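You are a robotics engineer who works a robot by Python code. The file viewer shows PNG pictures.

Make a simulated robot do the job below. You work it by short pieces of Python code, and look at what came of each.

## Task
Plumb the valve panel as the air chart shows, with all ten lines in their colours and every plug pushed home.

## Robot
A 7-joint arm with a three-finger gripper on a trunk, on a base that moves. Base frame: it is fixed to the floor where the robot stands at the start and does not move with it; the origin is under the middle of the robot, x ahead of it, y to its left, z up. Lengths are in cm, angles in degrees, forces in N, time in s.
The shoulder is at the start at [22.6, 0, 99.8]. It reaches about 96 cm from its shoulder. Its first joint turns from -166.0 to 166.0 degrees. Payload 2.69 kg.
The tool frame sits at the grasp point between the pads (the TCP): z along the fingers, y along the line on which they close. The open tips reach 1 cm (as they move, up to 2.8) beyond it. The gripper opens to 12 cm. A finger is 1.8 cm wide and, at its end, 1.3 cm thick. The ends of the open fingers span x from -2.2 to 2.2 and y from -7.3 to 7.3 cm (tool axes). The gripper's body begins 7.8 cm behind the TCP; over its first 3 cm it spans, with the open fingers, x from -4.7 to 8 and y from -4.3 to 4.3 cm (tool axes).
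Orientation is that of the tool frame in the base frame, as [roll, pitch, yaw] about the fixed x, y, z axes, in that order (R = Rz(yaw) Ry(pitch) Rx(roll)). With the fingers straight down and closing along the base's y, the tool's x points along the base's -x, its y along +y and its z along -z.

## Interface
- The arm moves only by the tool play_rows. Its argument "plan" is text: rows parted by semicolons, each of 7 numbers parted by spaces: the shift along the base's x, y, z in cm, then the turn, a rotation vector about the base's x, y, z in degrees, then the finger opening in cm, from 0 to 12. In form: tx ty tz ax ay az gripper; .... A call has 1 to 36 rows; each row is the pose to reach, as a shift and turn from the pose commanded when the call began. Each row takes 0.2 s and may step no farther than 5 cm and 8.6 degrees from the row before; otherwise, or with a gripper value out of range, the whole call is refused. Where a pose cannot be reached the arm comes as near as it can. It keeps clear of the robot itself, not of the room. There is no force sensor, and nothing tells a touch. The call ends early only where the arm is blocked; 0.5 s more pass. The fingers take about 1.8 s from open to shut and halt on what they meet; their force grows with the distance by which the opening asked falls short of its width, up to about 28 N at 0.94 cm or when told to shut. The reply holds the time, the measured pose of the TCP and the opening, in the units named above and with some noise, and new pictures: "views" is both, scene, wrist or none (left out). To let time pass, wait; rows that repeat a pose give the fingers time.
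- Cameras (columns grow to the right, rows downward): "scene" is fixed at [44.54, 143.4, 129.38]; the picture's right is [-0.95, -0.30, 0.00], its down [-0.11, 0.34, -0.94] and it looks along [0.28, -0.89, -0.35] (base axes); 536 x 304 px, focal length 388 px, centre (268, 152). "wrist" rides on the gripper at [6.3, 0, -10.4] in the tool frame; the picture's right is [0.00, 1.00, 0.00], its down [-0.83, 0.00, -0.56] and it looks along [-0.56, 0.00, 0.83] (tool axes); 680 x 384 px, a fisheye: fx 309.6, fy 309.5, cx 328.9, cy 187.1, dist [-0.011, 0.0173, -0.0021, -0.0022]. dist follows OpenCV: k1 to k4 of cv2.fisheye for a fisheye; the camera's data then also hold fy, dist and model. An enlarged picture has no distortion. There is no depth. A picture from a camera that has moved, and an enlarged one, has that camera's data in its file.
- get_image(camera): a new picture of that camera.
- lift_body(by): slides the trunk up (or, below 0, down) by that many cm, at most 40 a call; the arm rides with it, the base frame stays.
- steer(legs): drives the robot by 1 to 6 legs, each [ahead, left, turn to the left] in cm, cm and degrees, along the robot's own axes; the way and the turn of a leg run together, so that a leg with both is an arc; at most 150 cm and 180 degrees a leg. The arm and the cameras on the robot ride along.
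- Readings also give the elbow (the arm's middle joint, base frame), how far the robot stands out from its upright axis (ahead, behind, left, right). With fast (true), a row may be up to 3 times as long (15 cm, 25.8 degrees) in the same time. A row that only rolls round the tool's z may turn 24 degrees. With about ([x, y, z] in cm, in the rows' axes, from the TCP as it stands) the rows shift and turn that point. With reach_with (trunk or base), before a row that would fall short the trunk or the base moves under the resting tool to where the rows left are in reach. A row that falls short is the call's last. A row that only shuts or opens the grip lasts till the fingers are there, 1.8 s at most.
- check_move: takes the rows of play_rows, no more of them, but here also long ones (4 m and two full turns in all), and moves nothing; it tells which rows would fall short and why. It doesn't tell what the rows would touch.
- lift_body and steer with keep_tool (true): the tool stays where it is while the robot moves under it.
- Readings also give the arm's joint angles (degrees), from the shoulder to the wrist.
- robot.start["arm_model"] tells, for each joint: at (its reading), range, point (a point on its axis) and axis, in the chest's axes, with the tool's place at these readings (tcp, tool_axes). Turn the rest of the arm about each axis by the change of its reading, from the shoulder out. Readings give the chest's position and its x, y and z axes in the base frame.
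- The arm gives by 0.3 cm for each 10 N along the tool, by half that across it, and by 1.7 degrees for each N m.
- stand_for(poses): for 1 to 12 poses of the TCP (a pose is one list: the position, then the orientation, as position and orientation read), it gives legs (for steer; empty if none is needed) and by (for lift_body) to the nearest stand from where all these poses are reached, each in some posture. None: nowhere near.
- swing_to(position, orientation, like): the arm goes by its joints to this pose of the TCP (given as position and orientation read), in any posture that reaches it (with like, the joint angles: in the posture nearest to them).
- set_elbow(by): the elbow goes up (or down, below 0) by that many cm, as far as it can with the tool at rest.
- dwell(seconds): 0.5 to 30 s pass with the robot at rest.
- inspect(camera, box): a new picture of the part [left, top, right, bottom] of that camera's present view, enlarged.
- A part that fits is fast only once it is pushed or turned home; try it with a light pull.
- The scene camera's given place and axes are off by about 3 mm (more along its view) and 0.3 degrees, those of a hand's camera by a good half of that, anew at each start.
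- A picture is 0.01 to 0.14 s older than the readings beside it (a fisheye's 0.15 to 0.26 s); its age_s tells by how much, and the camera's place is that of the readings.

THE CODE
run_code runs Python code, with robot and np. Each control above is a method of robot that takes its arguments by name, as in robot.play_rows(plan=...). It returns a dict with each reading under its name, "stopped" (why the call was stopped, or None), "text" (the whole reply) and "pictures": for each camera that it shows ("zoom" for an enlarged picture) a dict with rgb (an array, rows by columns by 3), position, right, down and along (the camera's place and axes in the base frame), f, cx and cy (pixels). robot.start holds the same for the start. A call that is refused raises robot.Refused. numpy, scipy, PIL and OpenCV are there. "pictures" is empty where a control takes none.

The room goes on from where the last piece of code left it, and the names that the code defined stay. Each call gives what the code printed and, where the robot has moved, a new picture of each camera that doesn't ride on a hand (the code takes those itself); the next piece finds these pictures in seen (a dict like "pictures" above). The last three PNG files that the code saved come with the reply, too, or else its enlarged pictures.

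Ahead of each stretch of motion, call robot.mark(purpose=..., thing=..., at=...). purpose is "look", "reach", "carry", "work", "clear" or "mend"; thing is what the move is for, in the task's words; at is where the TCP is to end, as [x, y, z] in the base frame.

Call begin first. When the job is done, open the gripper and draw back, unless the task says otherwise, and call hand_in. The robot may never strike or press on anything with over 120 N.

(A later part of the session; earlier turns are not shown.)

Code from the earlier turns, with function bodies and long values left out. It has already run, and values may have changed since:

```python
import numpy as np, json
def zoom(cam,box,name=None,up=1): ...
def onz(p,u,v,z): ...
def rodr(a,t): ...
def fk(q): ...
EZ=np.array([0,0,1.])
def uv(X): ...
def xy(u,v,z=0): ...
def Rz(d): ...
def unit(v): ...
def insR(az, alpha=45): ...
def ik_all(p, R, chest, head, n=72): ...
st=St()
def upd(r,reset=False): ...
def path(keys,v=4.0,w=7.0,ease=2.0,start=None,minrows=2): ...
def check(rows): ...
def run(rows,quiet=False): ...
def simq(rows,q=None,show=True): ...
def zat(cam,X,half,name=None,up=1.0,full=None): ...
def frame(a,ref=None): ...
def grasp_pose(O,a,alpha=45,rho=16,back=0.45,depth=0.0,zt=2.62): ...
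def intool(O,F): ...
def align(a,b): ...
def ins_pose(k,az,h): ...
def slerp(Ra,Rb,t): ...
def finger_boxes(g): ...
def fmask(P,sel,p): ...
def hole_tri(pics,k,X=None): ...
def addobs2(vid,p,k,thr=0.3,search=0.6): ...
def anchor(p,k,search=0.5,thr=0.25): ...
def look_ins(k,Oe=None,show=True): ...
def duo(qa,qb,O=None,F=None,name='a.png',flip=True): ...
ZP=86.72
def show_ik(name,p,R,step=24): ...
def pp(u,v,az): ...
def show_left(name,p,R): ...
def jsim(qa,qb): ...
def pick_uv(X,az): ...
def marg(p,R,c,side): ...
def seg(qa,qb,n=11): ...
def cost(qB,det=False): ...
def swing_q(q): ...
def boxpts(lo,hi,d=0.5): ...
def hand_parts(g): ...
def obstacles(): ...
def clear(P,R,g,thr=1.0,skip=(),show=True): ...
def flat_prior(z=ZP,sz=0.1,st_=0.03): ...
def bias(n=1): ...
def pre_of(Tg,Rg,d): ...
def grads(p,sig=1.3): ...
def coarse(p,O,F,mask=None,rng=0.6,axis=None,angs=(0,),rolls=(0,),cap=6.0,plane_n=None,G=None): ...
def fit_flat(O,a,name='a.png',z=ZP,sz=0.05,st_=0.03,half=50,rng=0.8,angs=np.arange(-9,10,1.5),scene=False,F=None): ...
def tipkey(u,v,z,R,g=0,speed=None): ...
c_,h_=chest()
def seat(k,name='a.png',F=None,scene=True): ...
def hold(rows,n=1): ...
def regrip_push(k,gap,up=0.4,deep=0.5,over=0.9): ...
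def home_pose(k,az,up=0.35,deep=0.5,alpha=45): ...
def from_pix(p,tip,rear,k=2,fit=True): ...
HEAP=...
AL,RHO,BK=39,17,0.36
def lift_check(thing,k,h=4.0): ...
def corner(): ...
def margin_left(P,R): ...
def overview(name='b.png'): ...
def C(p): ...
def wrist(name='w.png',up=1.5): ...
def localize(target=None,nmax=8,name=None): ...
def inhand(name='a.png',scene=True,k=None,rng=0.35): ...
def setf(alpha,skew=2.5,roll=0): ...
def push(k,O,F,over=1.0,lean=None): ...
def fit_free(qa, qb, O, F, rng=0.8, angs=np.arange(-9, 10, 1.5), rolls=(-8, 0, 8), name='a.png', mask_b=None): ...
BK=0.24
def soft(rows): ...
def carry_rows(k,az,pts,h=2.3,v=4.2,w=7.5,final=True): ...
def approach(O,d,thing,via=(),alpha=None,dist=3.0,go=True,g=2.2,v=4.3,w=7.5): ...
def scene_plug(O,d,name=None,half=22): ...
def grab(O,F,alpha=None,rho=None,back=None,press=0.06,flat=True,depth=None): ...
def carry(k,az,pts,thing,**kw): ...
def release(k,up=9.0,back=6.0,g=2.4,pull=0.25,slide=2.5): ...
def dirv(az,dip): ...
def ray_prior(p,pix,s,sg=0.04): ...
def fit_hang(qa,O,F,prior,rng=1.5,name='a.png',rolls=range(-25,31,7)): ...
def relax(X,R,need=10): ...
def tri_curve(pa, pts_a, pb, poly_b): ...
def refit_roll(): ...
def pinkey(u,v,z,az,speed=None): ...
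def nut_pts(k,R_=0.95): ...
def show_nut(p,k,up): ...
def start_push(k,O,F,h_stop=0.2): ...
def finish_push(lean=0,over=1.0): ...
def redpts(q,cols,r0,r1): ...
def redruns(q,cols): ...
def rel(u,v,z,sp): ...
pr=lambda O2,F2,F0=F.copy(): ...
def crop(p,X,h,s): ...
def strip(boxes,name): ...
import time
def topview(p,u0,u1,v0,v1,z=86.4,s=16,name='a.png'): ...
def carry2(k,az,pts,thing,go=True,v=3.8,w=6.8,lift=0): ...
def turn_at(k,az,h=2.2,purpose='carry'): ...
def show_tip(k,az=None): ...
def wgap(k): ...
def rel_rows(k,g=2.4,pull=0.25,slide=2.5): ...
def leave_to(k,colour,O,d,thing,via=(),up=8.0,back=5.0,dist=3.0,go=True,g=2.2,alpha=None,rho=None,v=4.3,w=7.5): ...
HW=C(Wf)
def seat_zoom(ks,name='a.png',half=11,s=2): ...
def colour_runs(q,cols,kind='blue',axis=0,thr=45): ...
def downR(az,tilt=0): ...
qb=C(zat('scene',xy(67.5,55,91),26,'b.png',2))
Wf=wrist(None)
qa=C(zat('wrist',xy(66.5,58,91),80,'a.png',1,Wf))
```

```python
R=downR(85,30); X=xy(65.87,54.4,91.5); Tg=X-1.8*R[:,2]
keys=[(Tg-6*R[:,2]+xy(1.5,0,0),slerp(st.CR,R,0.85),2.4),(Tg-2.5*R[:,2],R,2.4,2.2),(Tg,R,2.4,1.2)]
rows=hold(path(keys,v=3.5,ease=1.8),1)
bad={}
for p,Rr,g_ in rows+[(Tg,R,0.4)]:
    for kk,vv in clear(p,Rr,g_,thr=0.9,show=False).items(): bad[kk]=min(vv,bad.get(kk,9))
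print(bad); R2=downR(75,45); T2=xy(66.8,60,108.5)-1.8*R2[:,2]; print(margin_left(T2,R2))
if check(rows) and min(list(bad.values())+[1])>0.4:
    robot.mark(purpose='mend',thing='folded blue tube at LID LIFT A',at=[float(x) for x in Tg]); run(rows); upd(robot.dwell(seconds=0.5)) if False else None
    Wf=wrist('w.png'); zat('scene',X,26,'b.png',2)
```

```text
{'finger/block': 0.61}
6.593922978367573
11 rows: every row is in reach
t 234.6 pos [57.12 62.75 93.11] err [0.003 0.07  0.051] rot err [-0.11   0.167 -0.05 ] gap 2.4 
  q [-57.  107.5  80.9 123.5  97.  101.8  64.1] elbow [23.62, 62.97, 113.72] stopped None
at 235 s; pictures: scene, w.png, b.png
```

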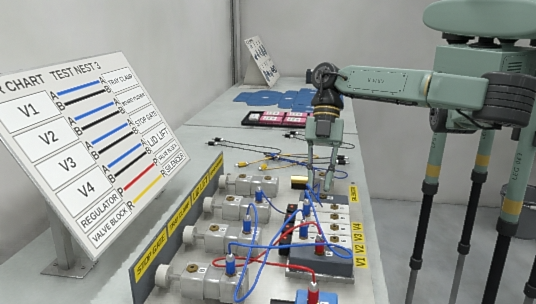

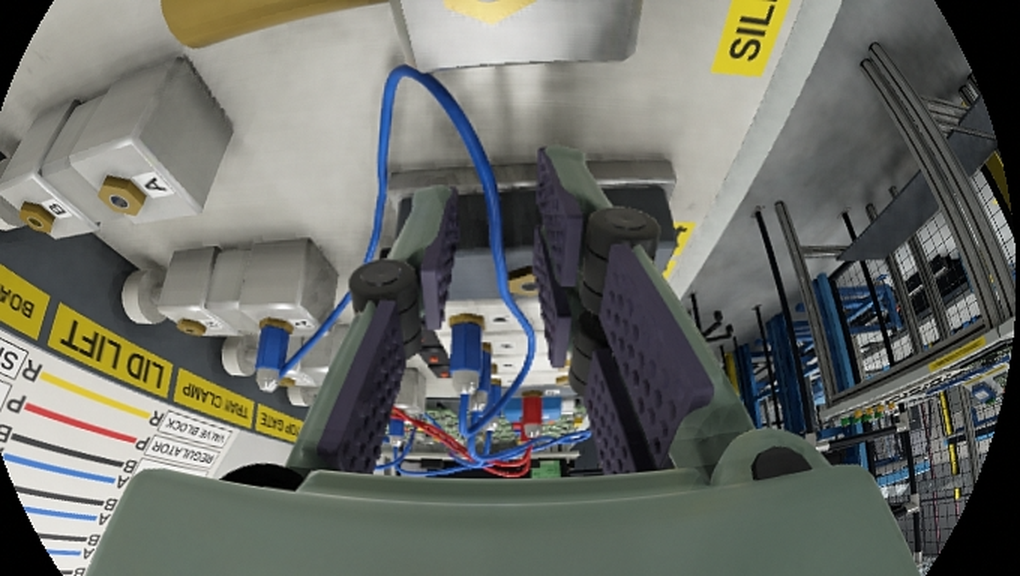

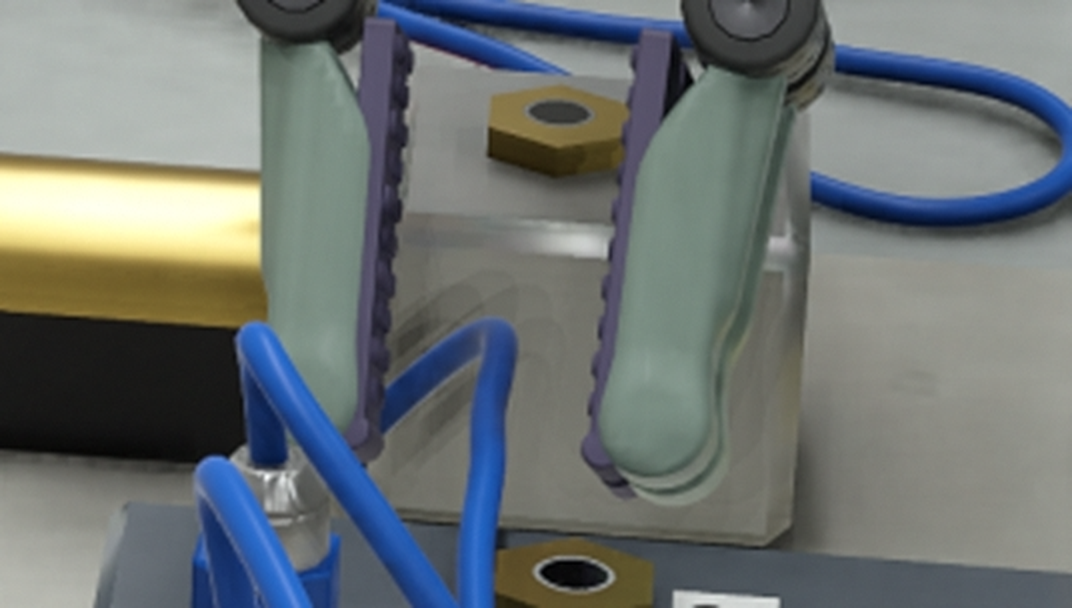

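```python
g=0.2; Rp=st.CR.copy()
keys=[(st.CP+xy(0.6,0,3),st.CR,g,2.0),(xy(68.5,56,101)-1.8*slerp(Rp,R2,0.5)[:,2],slerp(Rp,R2,0.5),g,3.0),(T2,R2,g,2.5)]
rows=[(st.CP,st.CR,g)]*2+hold(path(keys,ease=1.5,start=(st.CP,st.CR,g)),1)
if check(rows):
    run(rows); wrist('w.png'); zoom('scene',[215,110,365,230],'b.png',2)
```

```text
12 rows: every row is in reach
t 238.0 pos [ 57.03  68.   109.7 ] err [ 0.024  0.01  -0.073] rot err [0.107 0.059 0.221] gap 0.25 
  q [-63.8 118.   66.7 116.4  99.8 102.3  86.2] elbow [20.45, 59.56, 120.44] stopped None
at 238 s; pictures: scene, w.png, b.png
```

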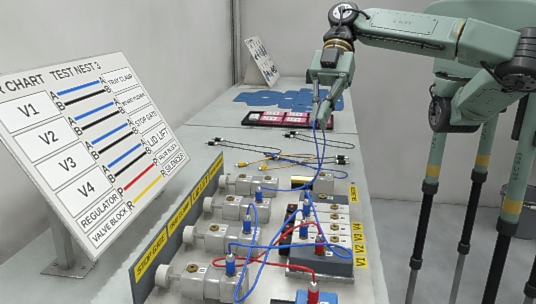

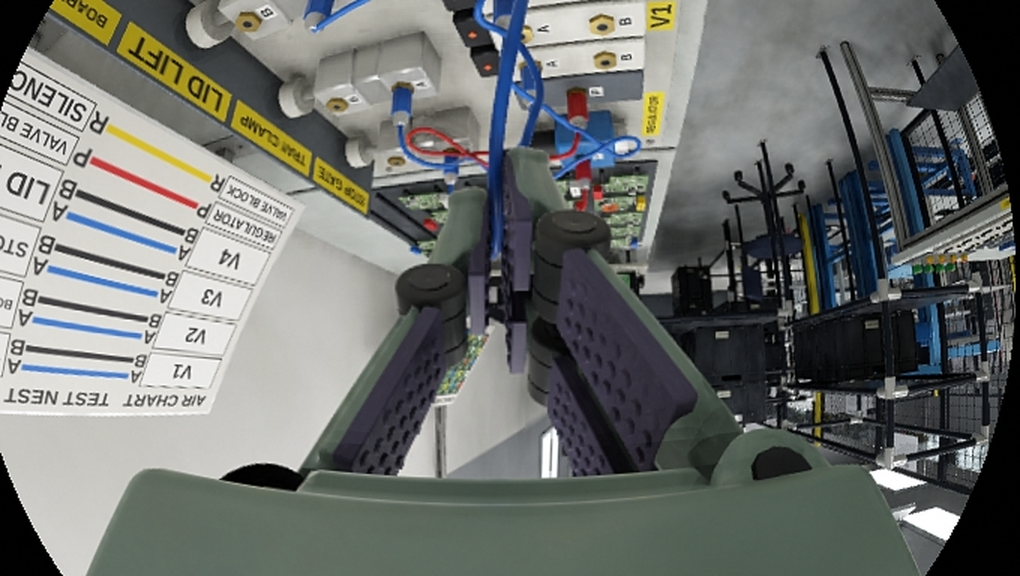

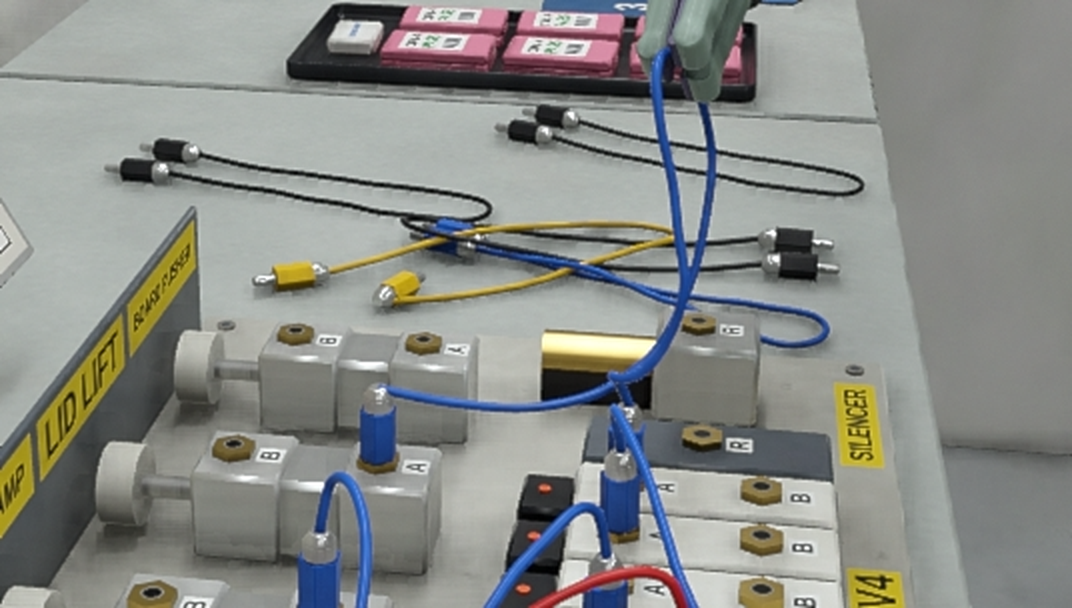

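```python
R3=downR(88,38); T3=xy(72.2,47.5,93.6)-1.8*R3[:,2]
rows=hold(path([(xy(70,53,103.5)-1.8*slerp(st.CR,R3,0.5)[:,2],slerp(st.CR,R3,0.5),g,3.2),(T3,R3,g,2.5)],ease=1.5),1)+[(T3,R3,2.2)]
clear(T3,R3,2.2,thr=0.9)
Rq=downR(146,0); Xq=xy(62.9,35.5,86.0); Tq=Xq+2.8*EZ; show_left('pinch',Tq,Rq); clear(Tq,Rq,2.0,thr=1.0,skip=('bench',))
keys=[(T3+xy(0,-1.5,5),R3,2.2,2.5),(xy(66,39,99.5),slerp(R3,Rq,0.7),2.0),(Tq+3.5*EZ,Rq,2.0,2.5)]
r2=soft(path(keys,ease=1.8,start=(T3,R3,2.2)))
bad={}
for p,Rr,g_ in r2:
    for kk,vv in clear(p,Rr,g_,thr=0.9,show=False).items(): bad[kk]=min(vv,bad.get(kk,9))
print(bad)
if check(rows+r2):
    run(rows); robot.mark(purpose='reach',thing='loop of the last blue line, to draw it from under the others',at=[float(x) for x in Tq]); run(r2)
    wrist('w.png'); zoom('scene',[215,130,365,250],'b.png',2)
```

```text
clearance {}
pinch [-105, -90, -75, -60] [-51  96  77 132  77  96 -14] 14 [ 37  60 108]
clearance {}
{}
30 rows: every row is in reach
t 240.9 pos [64.47 56.56 94.93] err [-0.002 -0.034 -0.088] rot err [ 0.316 -0.123 -0.474] gap 2.18 
  q [-37.6 114.8  87.1 117.3  95.3 106.9  50.1] elbow [35.2, 60.66, 117.61] stopped None
t 244.6 pos [57.07 44.46 92.39] err [0.139 0.013 0.09 ] rot err [-0.004  0.224 -0.05 ] gap 2.05 
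  q [-52.1 104.1  73.1 129.4  68.3  93.7 -11.8] elbow [26.53, 63.64, 112.25] stopped None
at 245 s; pictures: scene, w.png, b.png
```

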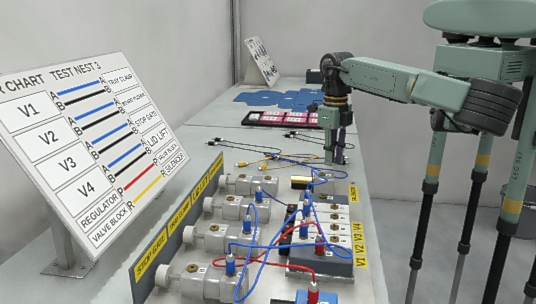

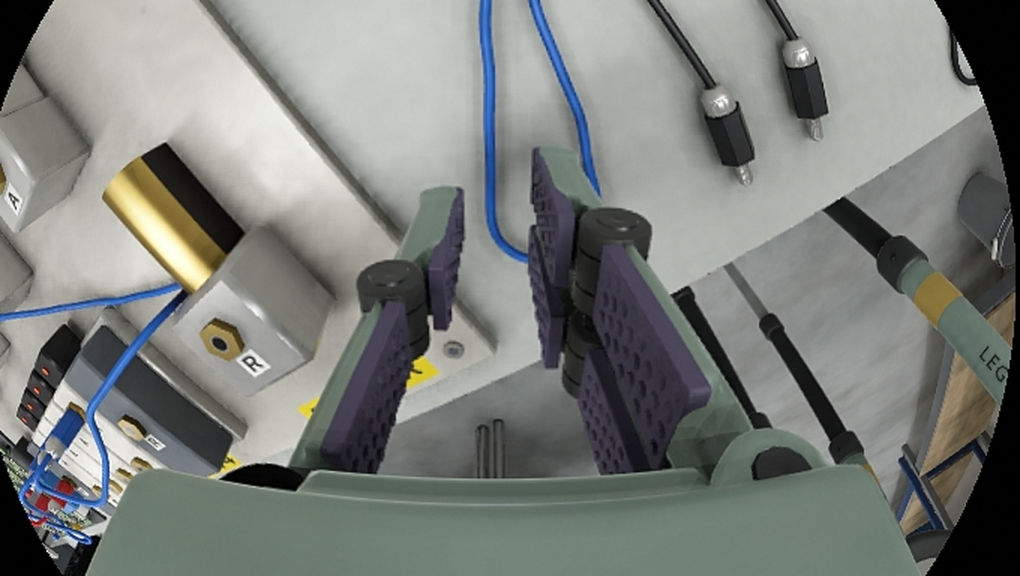

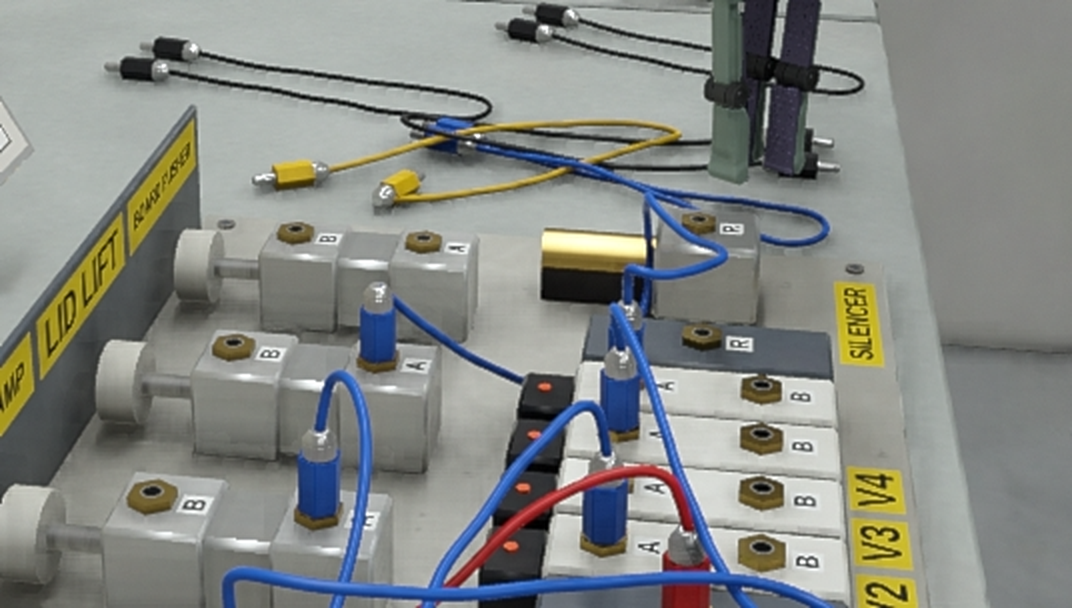

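```python
wrist(None); Pq=Tq-(st.T-st.CP)*[0,0,0.5]-0.04*EZ; g=0.1
rows=path([(Pq+0.8*EZ,Rq,2.0,1.5),(Pq,Rq,2.0,0.5)],ease=1.2)+[(Pq,Rq,2.0),(Pq,Rq,g),(Pq,Rq,g)]
run(rows); print(st.gap)
Ru=downR(160,-75)
def gk(u,v,z,R,sp=None,g=0.1): return (xy(u,v,z)-2.4*R[:,2],R,g)+((sp,) if sp else ())
keys=[(Pq+3*EZ,Rq,g,2.0),gk(66,34,99,slerp(Rq,Ru,0.3),3.0),gk(72,32,112,slerp(Rq,Ru,0.7),3.0),gk(77,31,125,Ru,3.0)]
for k_ in keys: print(round(margin_left(k_[0],k_[1]),1))
rows=path(keys,ease=2.0); check(rows); wrist('w.png');
```

```text
t 246.9 pos [56.93 44.47 88.63] err [-0.001  0.023 -0.042] rot err [ 0.086  0.181 -0.05 ] gap 0.37 
  q [-52.2 101.9  78.1 131.8  73.2  90.8 -12.6] elbow [26.66, 64.32, 110.8] stopped None
0.37
16.3
15.1
16.5
21.9
16 rows: every row is in reach
at 247 s; pictures: scene, w.png
```

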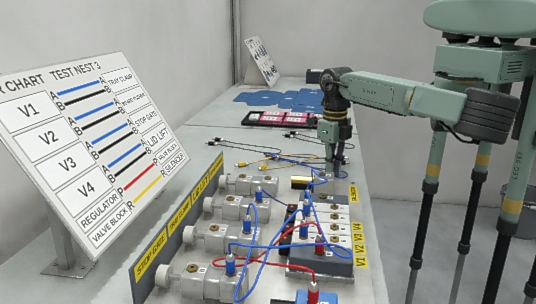

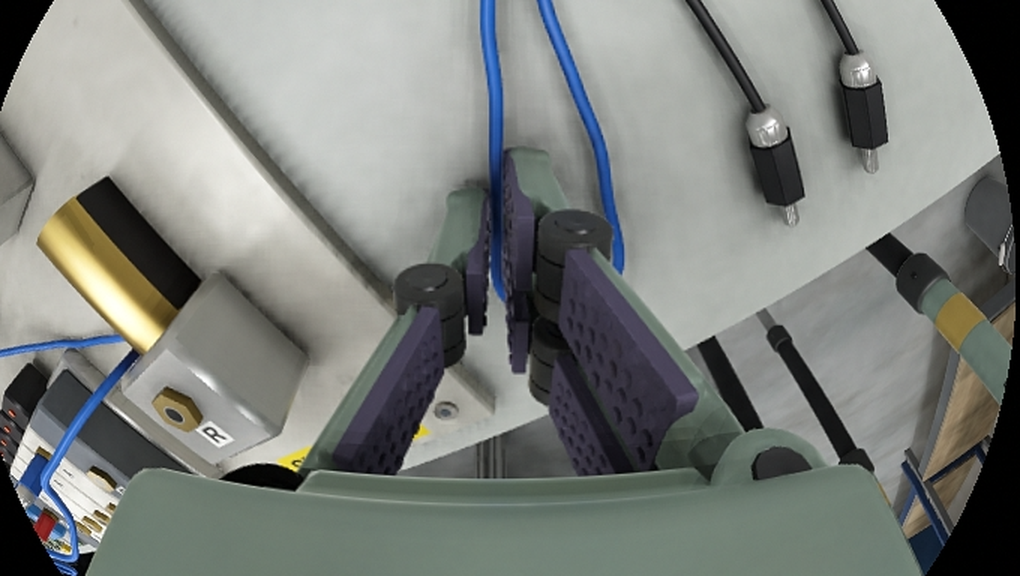

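```python
Ru=downR(160,-58)
keys=[(Pq+3*EZ,Rq,g,2.0),gk(66,34,99,slerp(Rq,Ru,0.3),3.0),gk(72,32,112,slerp(Rq,Ru,0.7),3.0),gk(77,31,125,Ru,3.0)]
print([round(margin_left(k_[0],k_[1]),1) for k_ in keys])
rows=path(keys,ease=2.0)
if check(rows):
    robot.mark(purpose='carry',thing='last blue line, from under the others onto free bench',at=[float(x) for x in keys[-1][0]]); run(rows); time.sleep(1.0)
    zoom('scene',[150,10,430,190],'b.png',2); wrist('w.png'); print(st.gap)
```

```text
[np.float64(16.3), np.float64(18.0), np.float64(24.5), np.float64(25.0)]
16 rows: every row is in reach
t 253.0 pos [ 69.55  42.54 126.34] err [0.002 0.045 0.068] rot err [ 0.   -0.   -0.15] gap 0.33 
  q [-51.3 109.1  40.4 109.8  71.8  71.1 -23. ] elbow [25.9, 62.21, 116.68] stopped None
0.33
at 255 s; pictures: scene, b.png, w.png
```

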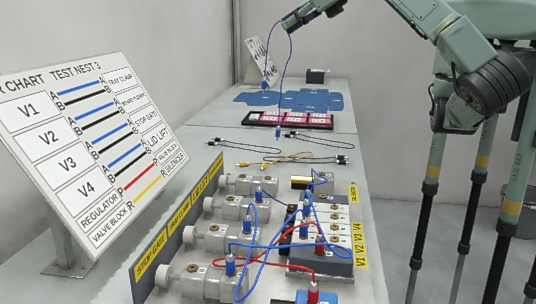

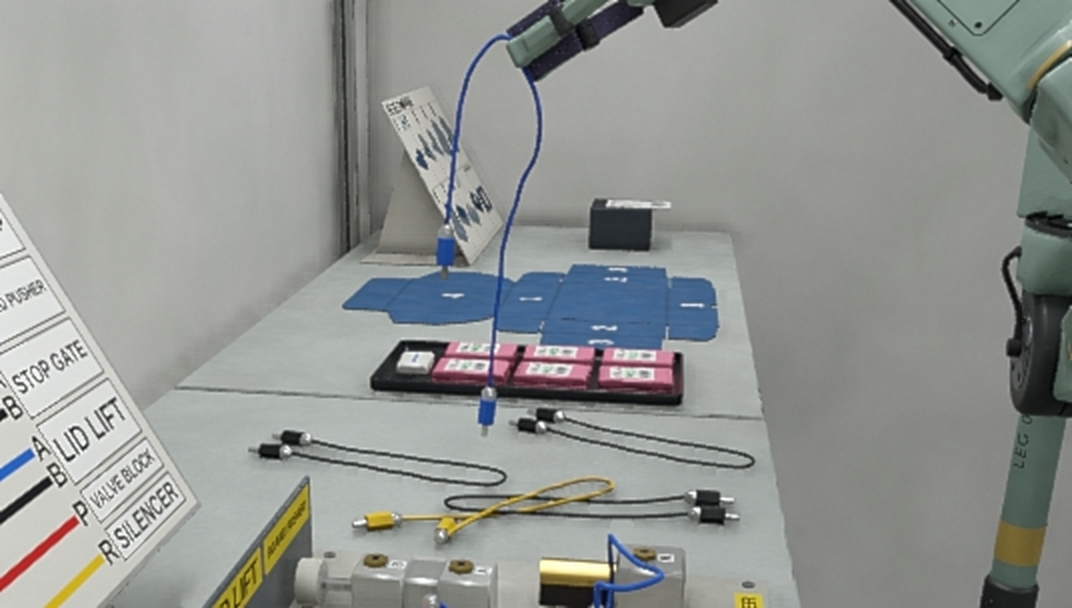

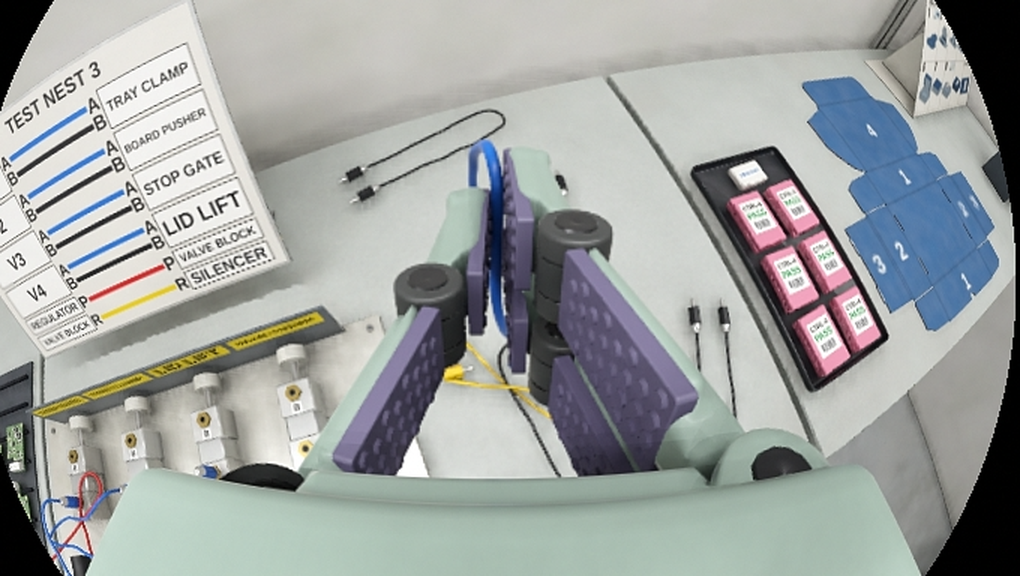

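```python
Rl=downR(172,-50); Re=downR(172,-35)
keys=[gk(93,27,123,slerp(Ru,Rl,0.7),3.4),gk(103,24.5,118,Rl,2.6),gk(97,25.5,112.5,Rl,2.8),gk(91,28.5,105,slerp(Rl,Re,0.4),2.8),gk(84,29.5,97.5,slerp(Rl,Re,0.8),3.0),gk(79,29.5,90.5,Re,2.5)]
print([round(margin_left(k_[0],k_[1]),1) for k_ in keys])
rows=path(keys,ease=3.0); rows=hold(rows,1)+[(rows[-1][0],Re,2.2)]
bad={}
for p,Rr,g_ in rows:
    for kk,vv in clear(p,Rr,g_,thr=1.2,show=False).items(): bad[kk]=min(vv,bad.get(kk,9))
print(bad)
if check(rows) and not bad:
    robot.mark(purpose='carry',thing='last blue line onto free bench',at=[float(x) for x in keys[-1][0]]); run(rows); time.sleep(0.5)
    S1=C(zoom('scene',[180,120,330,205],'b.png',2)); wrist('w.png'); topview(S1,66,112,10,44,s=18)
```

```text
[np.float64(23.3), np.float64(26.0), np.float64(25.3), np.float64(30.9), np.float64(25.4), np.float64(15.1)]
{}
28 rows: every row is in reach
t 262.1 pos [72.52 40.95 92.44] err [ 0.153  0.059 -0.026] rot err [ 0.001 -0.1    0.15 ] gap 2.23 
  q [-43.1  93.1  74.8 131.3 103.4  75.4 -48.7] elbow [31.97, 64.34, 105.23] stopped None
at 262 s; pictures: scene, b.png, w.png, a.png
```

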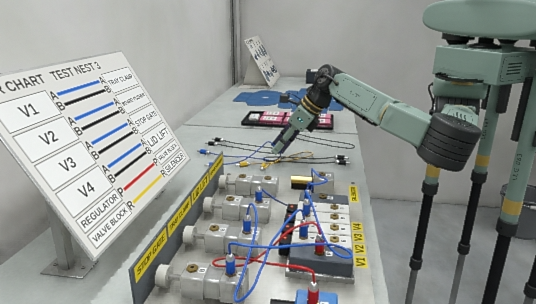

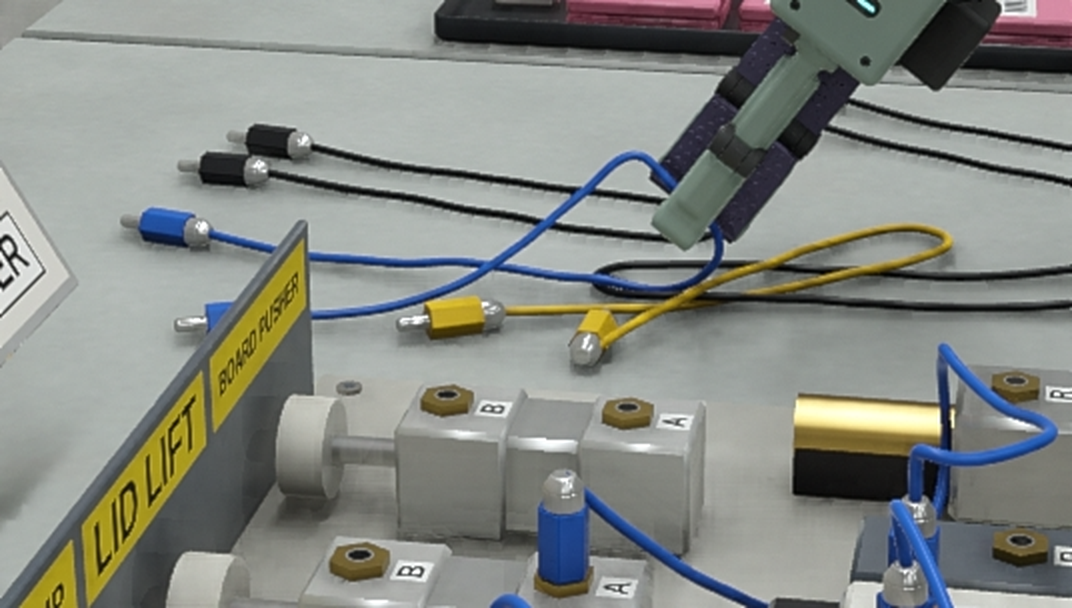

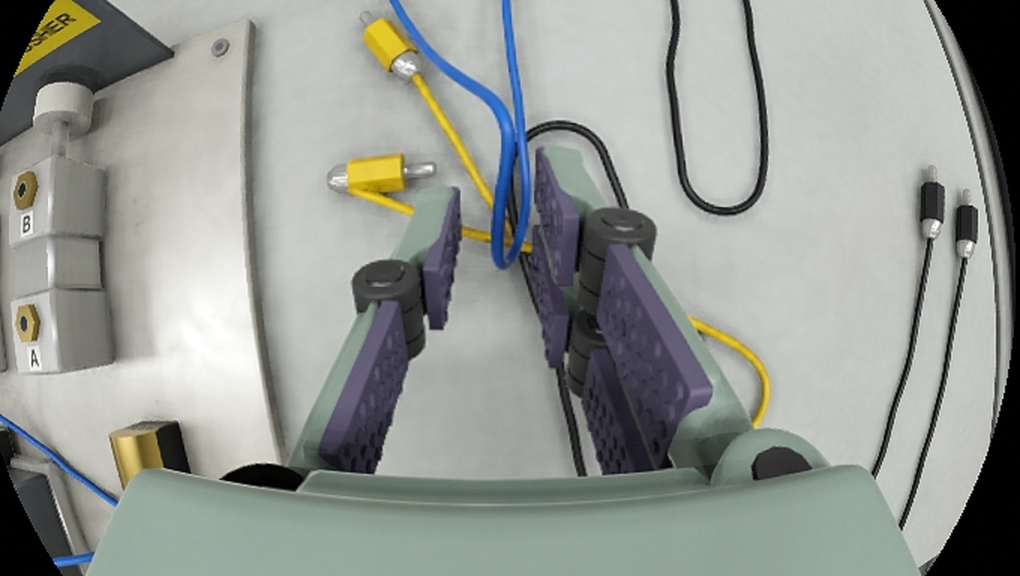

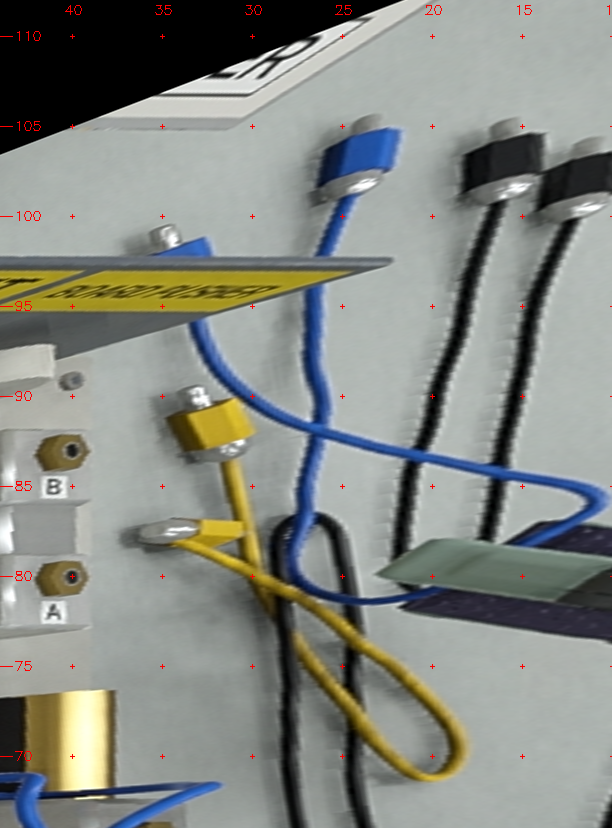

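```python
for k in ('V2A','V1B','V2B','V3B','V4B'):
    for az in (10,20,30,40):
        T,R=ins_pose(k,az,0); c1=clear(T,R,1.45,thr=1.0,show=False); c2=clear(T,R,2.3,thr=1.0,show=False)
        print(k,az,{a:b for a,b in c2.items() if 'plug' in a},end=' '); show_left('',T,R)
```

```text
V2A 10 {'finger/plugV3A': 0.48, 'finger/plugV1A': 0.69}  [-60] [ -83  120  100  105   48   35 -163] 3 [ 19  54 121]
V2A 20 {'finger/plugV3A': 0.22, 'finger/plugV1A': 0.61}  [-105, -90, -75] [-84  96  81 110  88  57 165] 7 [ 16  58 108]
V2A 30 {'finger/plugV3A': -0.07, 'finger/plugV1A': 0.6}  [-105, -90, -75, -60] [-83  96  80 113  98  60 148] 24 [ 17  58 108]
V2A 40 {'finger/plugV3A': -0.38, 'finger/plugV1A': 0.68}  [-105, -90, -75, -60] [-77  84  72 116 113  78 137] 31 [ 20  59 101]
V1B 10 {}  [-105, -90, -75, -60] [ -90  108   92  101   58   47 -160] 11 [ 14  55 115]
V1B 20 {}  [-60] [ -90  120  100  106   54   34 -171] 0 [ 15  53 121]
V1B 30 {}  [-105, -90, -75, -60] [-90  96  81 111  92  58 159] 13 [ 13  56 108]
V1B 40 {}  [-105, -90, -75, -60] [-89  96  80 114 101  62 142] 27 [ 14  57 108]
V2B 10 {}  [-75, -60] [ -93  109   90  109   61   45 -167] 4 [ 12  54 115]
V2B 20 {}  [-105, -90] [-90  84  72 114  93  69 169] 2 [ 13  56 101]
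V2B 30 {}  [-105, -90, -75, -60] [-92  96  79 118  95  59 152] 19 [ 12  56 108]
V2B 40 {}  [-105, -90, -75, -60] [-86  84  72 121 110  77 140] 25 [ 15  57 101]
V3B 10 {}  [-60] [ -95  122   96  116   49   33 -163] 2 [ 13  51 122]
V3B 20 {}  [-105, -90, -75, -60] [-94  96  79 121  88  57 163] 9 [ 11  55 108]
V3B 30 {}  [-105, -90, -75, -60] [-89  83  71 125 103  74 148] 21 [ 13  56 101]
V3B 40 {}  [-105, -90, -75, -60] [-87  83  71 128 111  79 134] 19 [ 15  57 100]
V4B 10 {}  [-60] [ -98  122   92  124   55   31 -172] 0 [ 12  50 123]
V4B 20 {}  [-105, -90, -75, -60] [-95  96  77 128  90  58 156] 16 [ 10  54 108]
V4B 30 {}  [-105, -90, -75, -60] [-89  83  70 132 105  76 142] 15 [ 13  56 100]
V4B 40 {}  [-105, -90, -75, -60] [-86  83  70 134 112  83 128] 13 [ 15  57 100]
at 262 s; pictures: none, as the robot has not moved
```

```python
O=onz(S1,103,162,ZP); d=dirv(10,0); print(uv(O))
Tg,Rg=grasp_pose(O,d,alpha=AL,rho=RHO,back=BK)
rows,ok=approach(O,d,'blue line plug',via=[(st.CP+xy(-1,0,5.5),0.1)],dist=3)
O,F=fit_flat(O,d,rng=1.6,angs=np.arange(-20,21,2)); wrist('w.png');
```

```text
[97.892 35.565 86.72 ]
clearance {}
14 rows: every row is in reach
elbow min z 97.9 end q [-37.  82.  79. 112. 127.  61. -63.]
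t 265.0 pos [86.71 49.69 91.57] err [-0.004  0.017 -0.048] rot err [ 0.047  0.169 -0.135] gap 2.21 
  q [-36.5  81.7  78.9 111.8 126.5  61.  -62.7] elbow [36.21, 63.3, 97.6] stopped None
fit O [91.654 49.27  86.748] axis [0.856 0.517 0.016] q [(44, 88, 0.002)] {}
score 0.56 (np.int64(14), 0) uv [97.954 35.114 86.748] az 22.6 moved [ 0.129 -0.437  0.028]
at 265 s; pictures: scene, a.png, w.png
```

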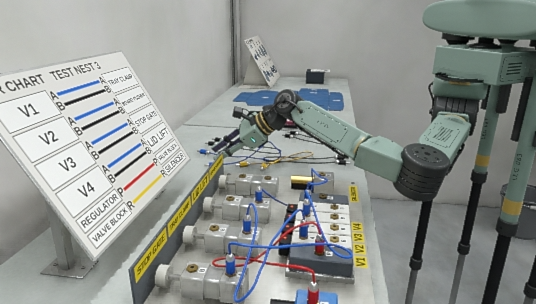

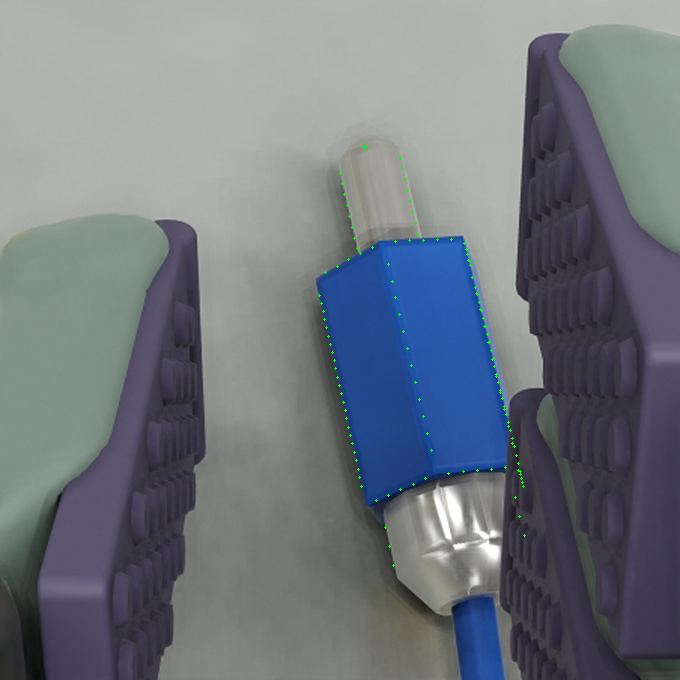

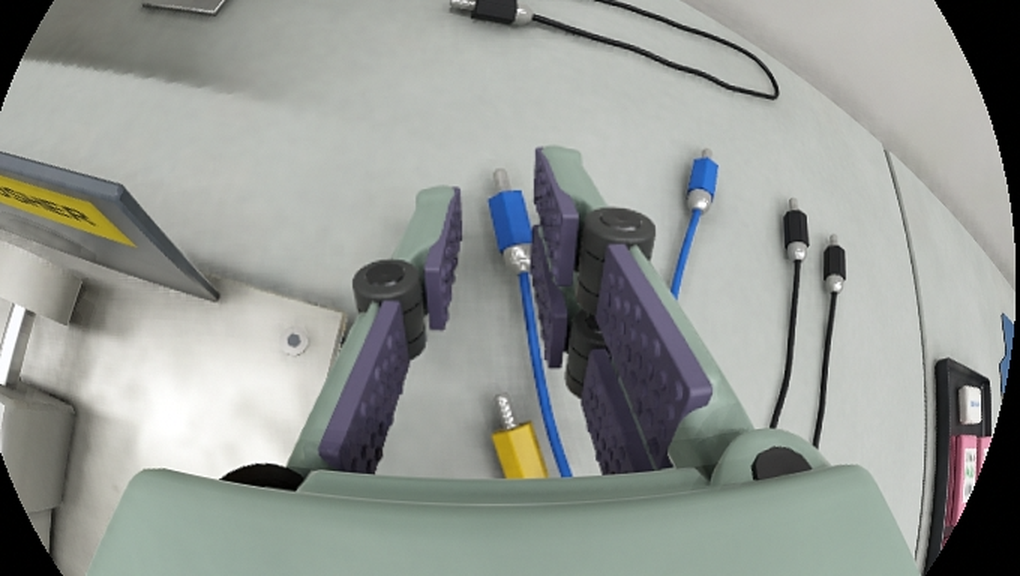

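```python
print(grab(O,F))
```

```text
clearance {}
to [88.357 48.094 89.005] depth -0.04 bias [0.026 0.061 0.101]
t 267.6 pos [88.49 48.14 89.04] err [0.159 0.107 0.136] rot err [-0.124 -0.148 -0.018] gap 1.4 
  q [-29.1  79.9  81.6 111.5 140.7  71.4 -80.7] elbow [40.49, 61.47, 96.73] stopped None
wrist score 0.57 (np.float64(-3.0), 5)
in tool: front [0.414 0.102 3.998] alpha 39.6 skew 0.9 roll 27.0
in tool: front [0.414 0.102 3.998] alpha 39.6 skew 0.9 roll 27.0
leading fingertip below the hex face by 0.28
True
at 268 s; pictures: scene, a.png
```

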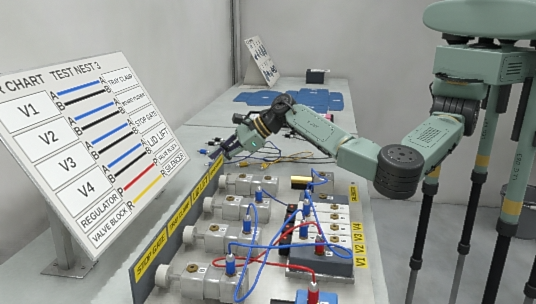

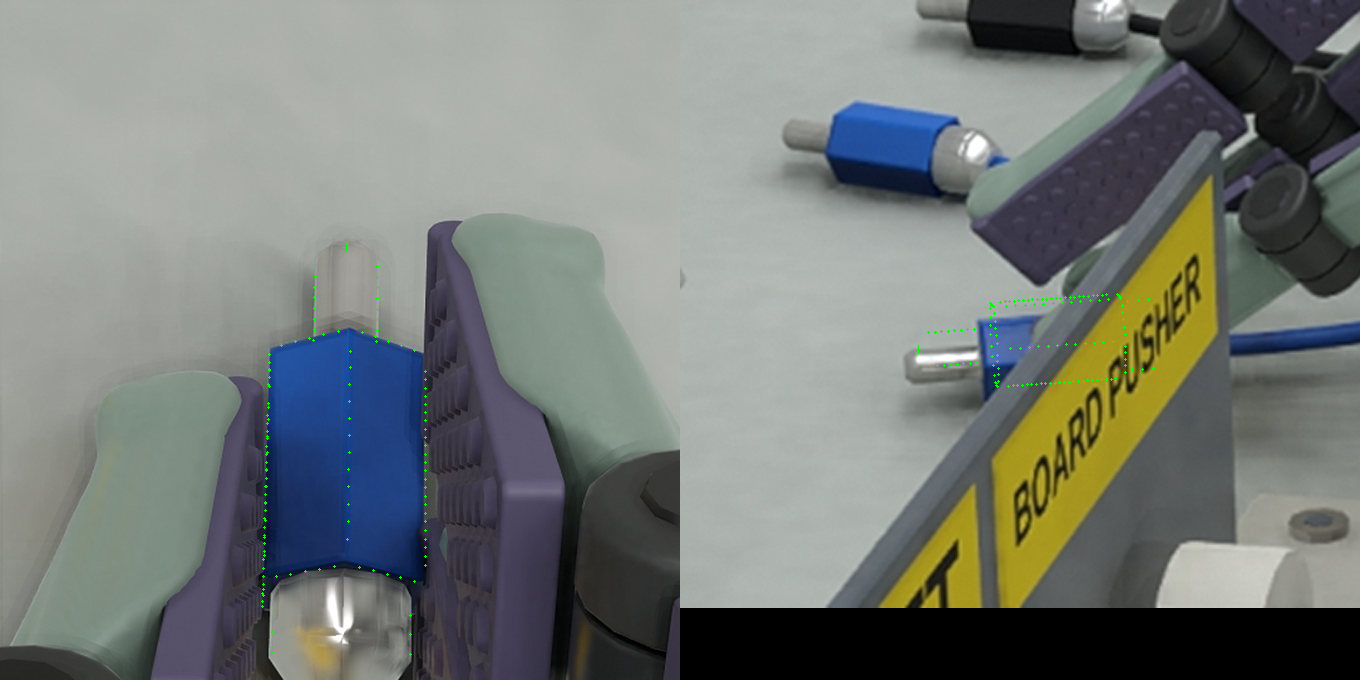

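```python
WS=1
def best_left(P,R,ws=None,zmin=99,c=None,h=None):
    ws=WS if ws is None else ws
    o=[(m,q,e,ph) for ph,q,m,e in ik_all(P,R,c_ if c is None else c,h_ if h is None else h,n=48) if q[1]>0 and e[2]>zmin and q[5]*ws>0 and ph<0]
    return max(o,key=lambda t:t[0]) if o else None
def margin_left(P,R):
    o=[m for ph,q,m,e in ik_all(P,R,c_,h_,n=24) if q[1]>0 and e[2]>99 and q[5]*WS>0 and ph<0]
    return max(o) if o else -1
def both(name,P,R,**kw):
    s=''
    for ws in (1,-1):
        b=best_left(P,R,ws,**kw); s+='   %+d: '%ws+('none' if b is None else '%3d %s ez %d'%(b[0],np.round(b[1]).astype(int),b[2][2]))
    print('%-12s'%name,s)
for k,azs in (('V2A',(0,10,23)),('V1B',(0,20)),('V2B',(0,20)),('V3B',(0,20)),('V4B',(0,20)),('BPA',(60,90)),('BPB',(60,90)),('LLB',(70,90)),('TCB',(70,90)),('SGB',(70,90)),('VR',(20,50,80)),('SIL',(20,50,90))):
    for az in azs: both('%s %d'%(k,az),*ins_pose(k,az,0))
for n in ('blkL1','blkL2','blkFar1','blkFar2','blk10','blkF1','blkF2'): both(n,*grasp_pose(*HEAP[n],alpha=AL,rho=RHO,back=BK))
for az in (-130,-110,-90,-70,-50): both('trail %d'%az,*grasp_pose(xy(74,34,ZP),dirv(az,0),alpha=AL,rho=RHO,back=BK))
both('yel1',*grasp_pose(xy(89.5,33,ZP),dirv(25,0),alpha=AL,rho=RHO,back=BK))
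```

```text
V2A 0           +1:  15 [ -83  108   92   99   56   49 -155] ez 114   -1:  38 [-80  85  72  99 -99 -70  15] ez 101
V2A 10          +1:   3 [ -83  120  100  105   51   35 -165] ez 121   -1:  39 [-81  85  72 105 -91 -69   0] ez 101
V2A 23          +1:  13 [-84 103  85 111  89  53 159] ez 111   -1:  35 [-80  84  72 111 -79 -71 -19] ez 101
V1B 0           +1:  21 [ -88  102   88   95   57   57 -148] ez 111   -1:  38 [ -85   86   73   95 -104  -72   25] ez 102
V1B 20          +1: none   -1:  39 [-87  85  72 107 -88 -69  -5] ez 101
V2B 0           +1:  17 [ -91  102   86  104   60   55 -154] ez 111   -1:  38 [ -88   85   72  104 -103  -71   19] ez 101
V2B 20          +1:   3 [-91  90  76 114  90  64 169] ez 104   -1:  32 [-89  84  72 114 -86 -70 -11] ez 101
V3B 0           +1:  15 [ -94  109   89  112   56   47 -156] ez 115   -1:  35 [ -90   84   72  112 -101  -70   13] ez 101
V3B 20          +1:   9 [-94  96  79 122  89  58 162] ez 108   -1:  25 [-90  84  71 122 -84 -71 -17] ez 100
V4B 0           +1:   8 [ -96  109   86  119   60   46 -163] ez 115   -1:  28 [-91  84  72 119 -99 -70   7] ez 100
V4B 20          +1:  16 [-96 103  80 128  89  52 155] ez 112   -1:  18 [-91  83  71 128 -82 -73 -23] ez 100
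BPA 60          +1:  17 [-44 103  83 120 114  97  80] ez 112   -1:  17 [ -44  103   83  120  -66  -97 -100] ez 112
BPA 90          +1:   9 [-30 114  95 104  99 103  53] ez 118   -1:   9 [ -30  114   95  104  -81 -103 -127] ez 118
BPB 60          +1:  19 [-36 103  85 108 116  95  83] ez 111   -1:  19 [-36 103  85 108 -64 -95 -97] ez 111
BPB 90          +1:  11 [-21 113  99  91 101 102  59] ez 117   -1:  11 [ -21  113   99   91  -79 -102 -121] ez 117
LLB 70          +1:  21 [-39 102  88  95 117  91  89] ez 111   -1:  21 [-39 102  88  95 -63 -91 -91] ez 111
LLB 90          +1:  16 [-29 107  95  82 111  98  74] ez 113   -1:  16 [ -29  107   95   82  -69  -98 -106] ez 113
TCB 70          +1:  27 [-41  97  84  79 122  85 106] ez 108   -1:  27 [-41  97  84  79 -58 -85 -74] ez 108
TCB 90          +1:  22 [-31 101  92  66 119  92  90] ez 110   -1:  22 [-31 101  92  66 -61 -92 -90] ez 110
SGB 70          +1:  33 [-35  90  73  53 131  78 128] ez 105   -1:  34 [-34  87  66  53 -43 -81 -50] ez 103
SGB 90          +1:  28 [-21  95  81  31 131  82 114] ez 107   -1:  29 [ -6  82   0  31  29 -85 -46] ez 102
VR 20           +1:  14 [-86  83  70 133 102  75 148] ez 100   -1:  14 [-86  83  70 133 -78 -75 -32] ez 100
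VR 50           +1:  10 [-73  83  69 137 119  98 109] ez 100   -1:  10 [-73  83  69 137 -61 -98 -71] ez 100
VR 80           +1:  14 [-62 109  83 129 107  98  67] ez 116   -1:  14 [ -62  109   83  129  -73  -98 -113] ez 116
SIL 20          +1: none   -1: none
SIL 50          +1:   0 [-58  89  69 147 113 109  85] ez 104   -1:   0 [ -58   89   69  147  -67 -109  -95] ez 104
SIL 90          +1:   7 [-43 116  85 130  92 107  39] ez 119   -1:   7 [ -43  116   85  130  -88 -107 -141] ez 119
blkL1           +1:   7 [-12  83  88 139 141  71 -87] ez 99   -1:   7 [-12  83  88 139 -39 -71  93] ez 99
blkL2           +1:   8 [-20  83  88 138 136  63 -78] ez 99   -1:   8 [-20  83  88 138 -44 -63 102] ez 99
blkFar1         +1:  38 [-11  84  86  98 125  50 -60] ez 100   -1:  40 [-11  84  86  98 -55 -50 120] ez 100
blkFar2         +1:  39 [-15  84  85  96 118  46 -50] ez 100   -1:  39 [-15  84  85  96 -62 -46 130] ez 100
blk10           +1: none   -1: none
blkF1           +1:   6 [ -5 112 111 100  36 108 118] ez 116   -1:   6 [  -5  112  111  100 -144 -108  -62] ez 116
blkF2           +1:   5 [ -4 118 116 105  41 108 131] ez 119   -1:   5 [  -4  118  116  105 -139 -108  -49] ez 119
trail -130      +1:   4 [ -5 113 139  60  12 110 124] ez 115   -1:   2 [ -11  107  124   60 -158 -112  -64] ez 112
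trail -110      +1:  14 [-24 106 115  71  19 100 100] ez 112   -1:  10 [ -27   98  103   71 -150 -104  -88] ez 108
trail -90       +1:  25 [-40  95  96  85  32  90  75] ez 106   -1:  21 [ -41   90   90   85 -143  -93 -109] ez 103
trail -70       +1:  36 [-53  84  86 100  45  78  53] ez 100   -1:  28 [ -53   84   86  100 -135  -78 -127] ez 100
trail -50       +1:  32 [-64  83  87 115  53  61  35] ez 99   -1:  30 [ -64   90   91  115 -134  -57 -141] ez 103
yel1            +1:  18 [-35  83  87 128 144  78 -94] ez 99   -1:  18 [-35  83  87 128 -36 -78  86] ez 99
at 268 s; pictures: none, as the robot has not moved
```

```python
def fkb(q):
    pp_,RR,ps,axs=fk(q); Rb=Rz(h_); return c_+Rb@pp_,Rb@RR,[c_+Rb@x for x in ps]
Th,Rh=ins_pose('V2A',18,2.3)
P1=st.CP+xy(-2,-1.5,8); q1=simq([(P1,st.CR,0)],show=False)[0][0]; print('after lift',np.round(q1))
def toolR(az,el,roll):
    # tool heading az (panel), elevation el; roll 0: camera on top, +90: camera on the left, 180: camera below
    z=dirv(az,-el); x=unit(EZ-z*z[2]); x=rodr(z,-np.radians(roll))@x; return np.stack([x,np.cross(z,x),z],1)
for az,el,ro in ((0,-10,110),(-10,0,110),(0,0,130),(-10,-15,100)):
    Rt=toolR(az,el,ro); Pt=xy(92,29,127)-Rt@st.o; b=best_left(Pt,Rt,-1); print((az,el,ro),np.round(b[1]),int(b[0]),np.round(uv(b[2])))
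    for t in np.linspace(0,1,6):
        p,R,ps=fkb(q1+(b[1]-q1)*t); print('   ',np.round(uv(p+R@st.o)),'z',np.round(uv(R[:,2]),1),'x',np.round(uv(R[:,0]),1),'elbow',np.round(uv(ps[3])))
```

```text
after lift [-28.  86.  74. 114. 132.  78. -81.]
(0, -10, 110) [-19.  91.  42. 114. -45. -83.  25.] 31 [ 54.  52. 107.]
    [96. 34. 96.] z [ 0.8  0.1 -0.6] x [0.5 0.5 0.7] elbow [ 50.  55. 102.]
    [ 91.  12. 106.] z [ 0.7 -0.6 -0.4] x [0.7 0.3 0.6] elbow [ 51.  54. 103.]
    [ 84.   5. 128.] z [ 0.5 -0.9  0.2] x [0.7 0.5 0.6] elbow [ 51.  54. 104.]
    [ 85.  15. 144.] z [ 0.5 -0.5  0.7] x [0.6 0.8 0.1] elbow [ 52.  53. 105.]
    [ 91.  27. 142.] z [ 0.9 -0.1  0.5] x [ 0.3  0.9 -0.3] elbow [ 53.  53. 106.]
    [ 92.  29. 127.] z [ 1.  -0.  -0.2] x [-0.1  0.9 -0.3] elbow [ 54.  52. 107.]
(-10, 0, 110) [-24.  81.  42. 119. -45. -66.  32.] 28 [ 51.  54. 100.]
    [96. 34. 96.] z [ 0.8  0.1 -0.6] x [0.5 0.5 0.7] elbow [ 50.  55. 102.]
    [ 91.  13. 104.] z [ 0.7 -0.6 -0.4] x [0.7 0.3 0.6] elbow [ 50.  55. 102.]
    [ 83.   6. 124.] z [ 0.4 -0.9  0.2] x [0.7 0.4 0.6] elbow [ 50.  54. 102.]
    [ 83.  15. 140.] z [ 0.5 -0.6  0.6] x [0.6 0.8 0.2] elbow [ 51.  54. 101.]
    [ 89.  26. 140.] z [ 0.8 -0.2  0.5] x [ 0.4  0.9 -0.2] elbow [ 51.  54. 101.]
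    [ 92.  29. 127.] z [ 1.  -0.2  0. ] x [ 0.2  0.9 -0.3] elbow [ 51.  54. 100.]
(0, 0, 130) [-17.  81.  42. 121. -32. -79.   7.] 26 [ 55.  51. 101.]
    [96. 34. 96.] z [ 0.8  0.1 -0.6] x [0.5 0.5 0.7] elbow [ 50.  55. 102.]
    [ 91.  11. 106.] z [ 0.7 -0.6 -0.4] x [0.7 0.4 0.6] elbow [ 51.  54. 102.]
    [ 83.   4. 126.] z [ 0.4 -0.9  0.2] x [0.7 0.5 0.5] elbow [ 52.  53. 102.]
    [ 82.  14. 142.] z [ 0.5 -0.5  0.7] x [0.7 0.7 0.1] elbow [ 53.  53. 101.]
    [ 89.  26. 141.] z [ 0.8 -0.1  0.6] x [ 0.4  0.8 -0.5] elbow [ 54.  52. 101.]
    [ 92.  29. 127.] z [ 1. -0.  0.] x [ 0.   0.8 -0.6] elbow [ 55.  51. 101.]
(-10, -15, 100) [-20.  89.  38. 109. -59. -80.  47.] 34 [ 53.  52. 106.]
    [96. 34. 96.] z [ 0.8  0.1 -0.6] x [0.5 0.5 0.7] elbow [ 50.  55. 102.]
    [ 91.  12. 107.] z [ 0.7 -0.6 -0.4] x [0.7 0.3 0.7] elbow [ 51.  54. 103.]
    [ 85.   7. 130.] z [ 0.5 -0.8  0.3] x [0.6 0.5 0.6] elbow [ 51.  54. 104.]
    [ 86.  19. 145.] z [ 0.6 -0.5  0.7] x [0.5 0.9 0.2] elbow [ 52.  53. 105.]
    [ 93.  30. 142.] z [ 0.9 -0.1  0.4] x [ 0.2  1.  -0.2] elbow [ 53.  53. 105.]
    [ 92.  29. 127.] z [ 1.  -0.2 -0.3] x [ 0.1  1.  -0.2] elbow [ 53.  52. 106.]
at 268 s; pictures: none, as the robot has not moved
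```

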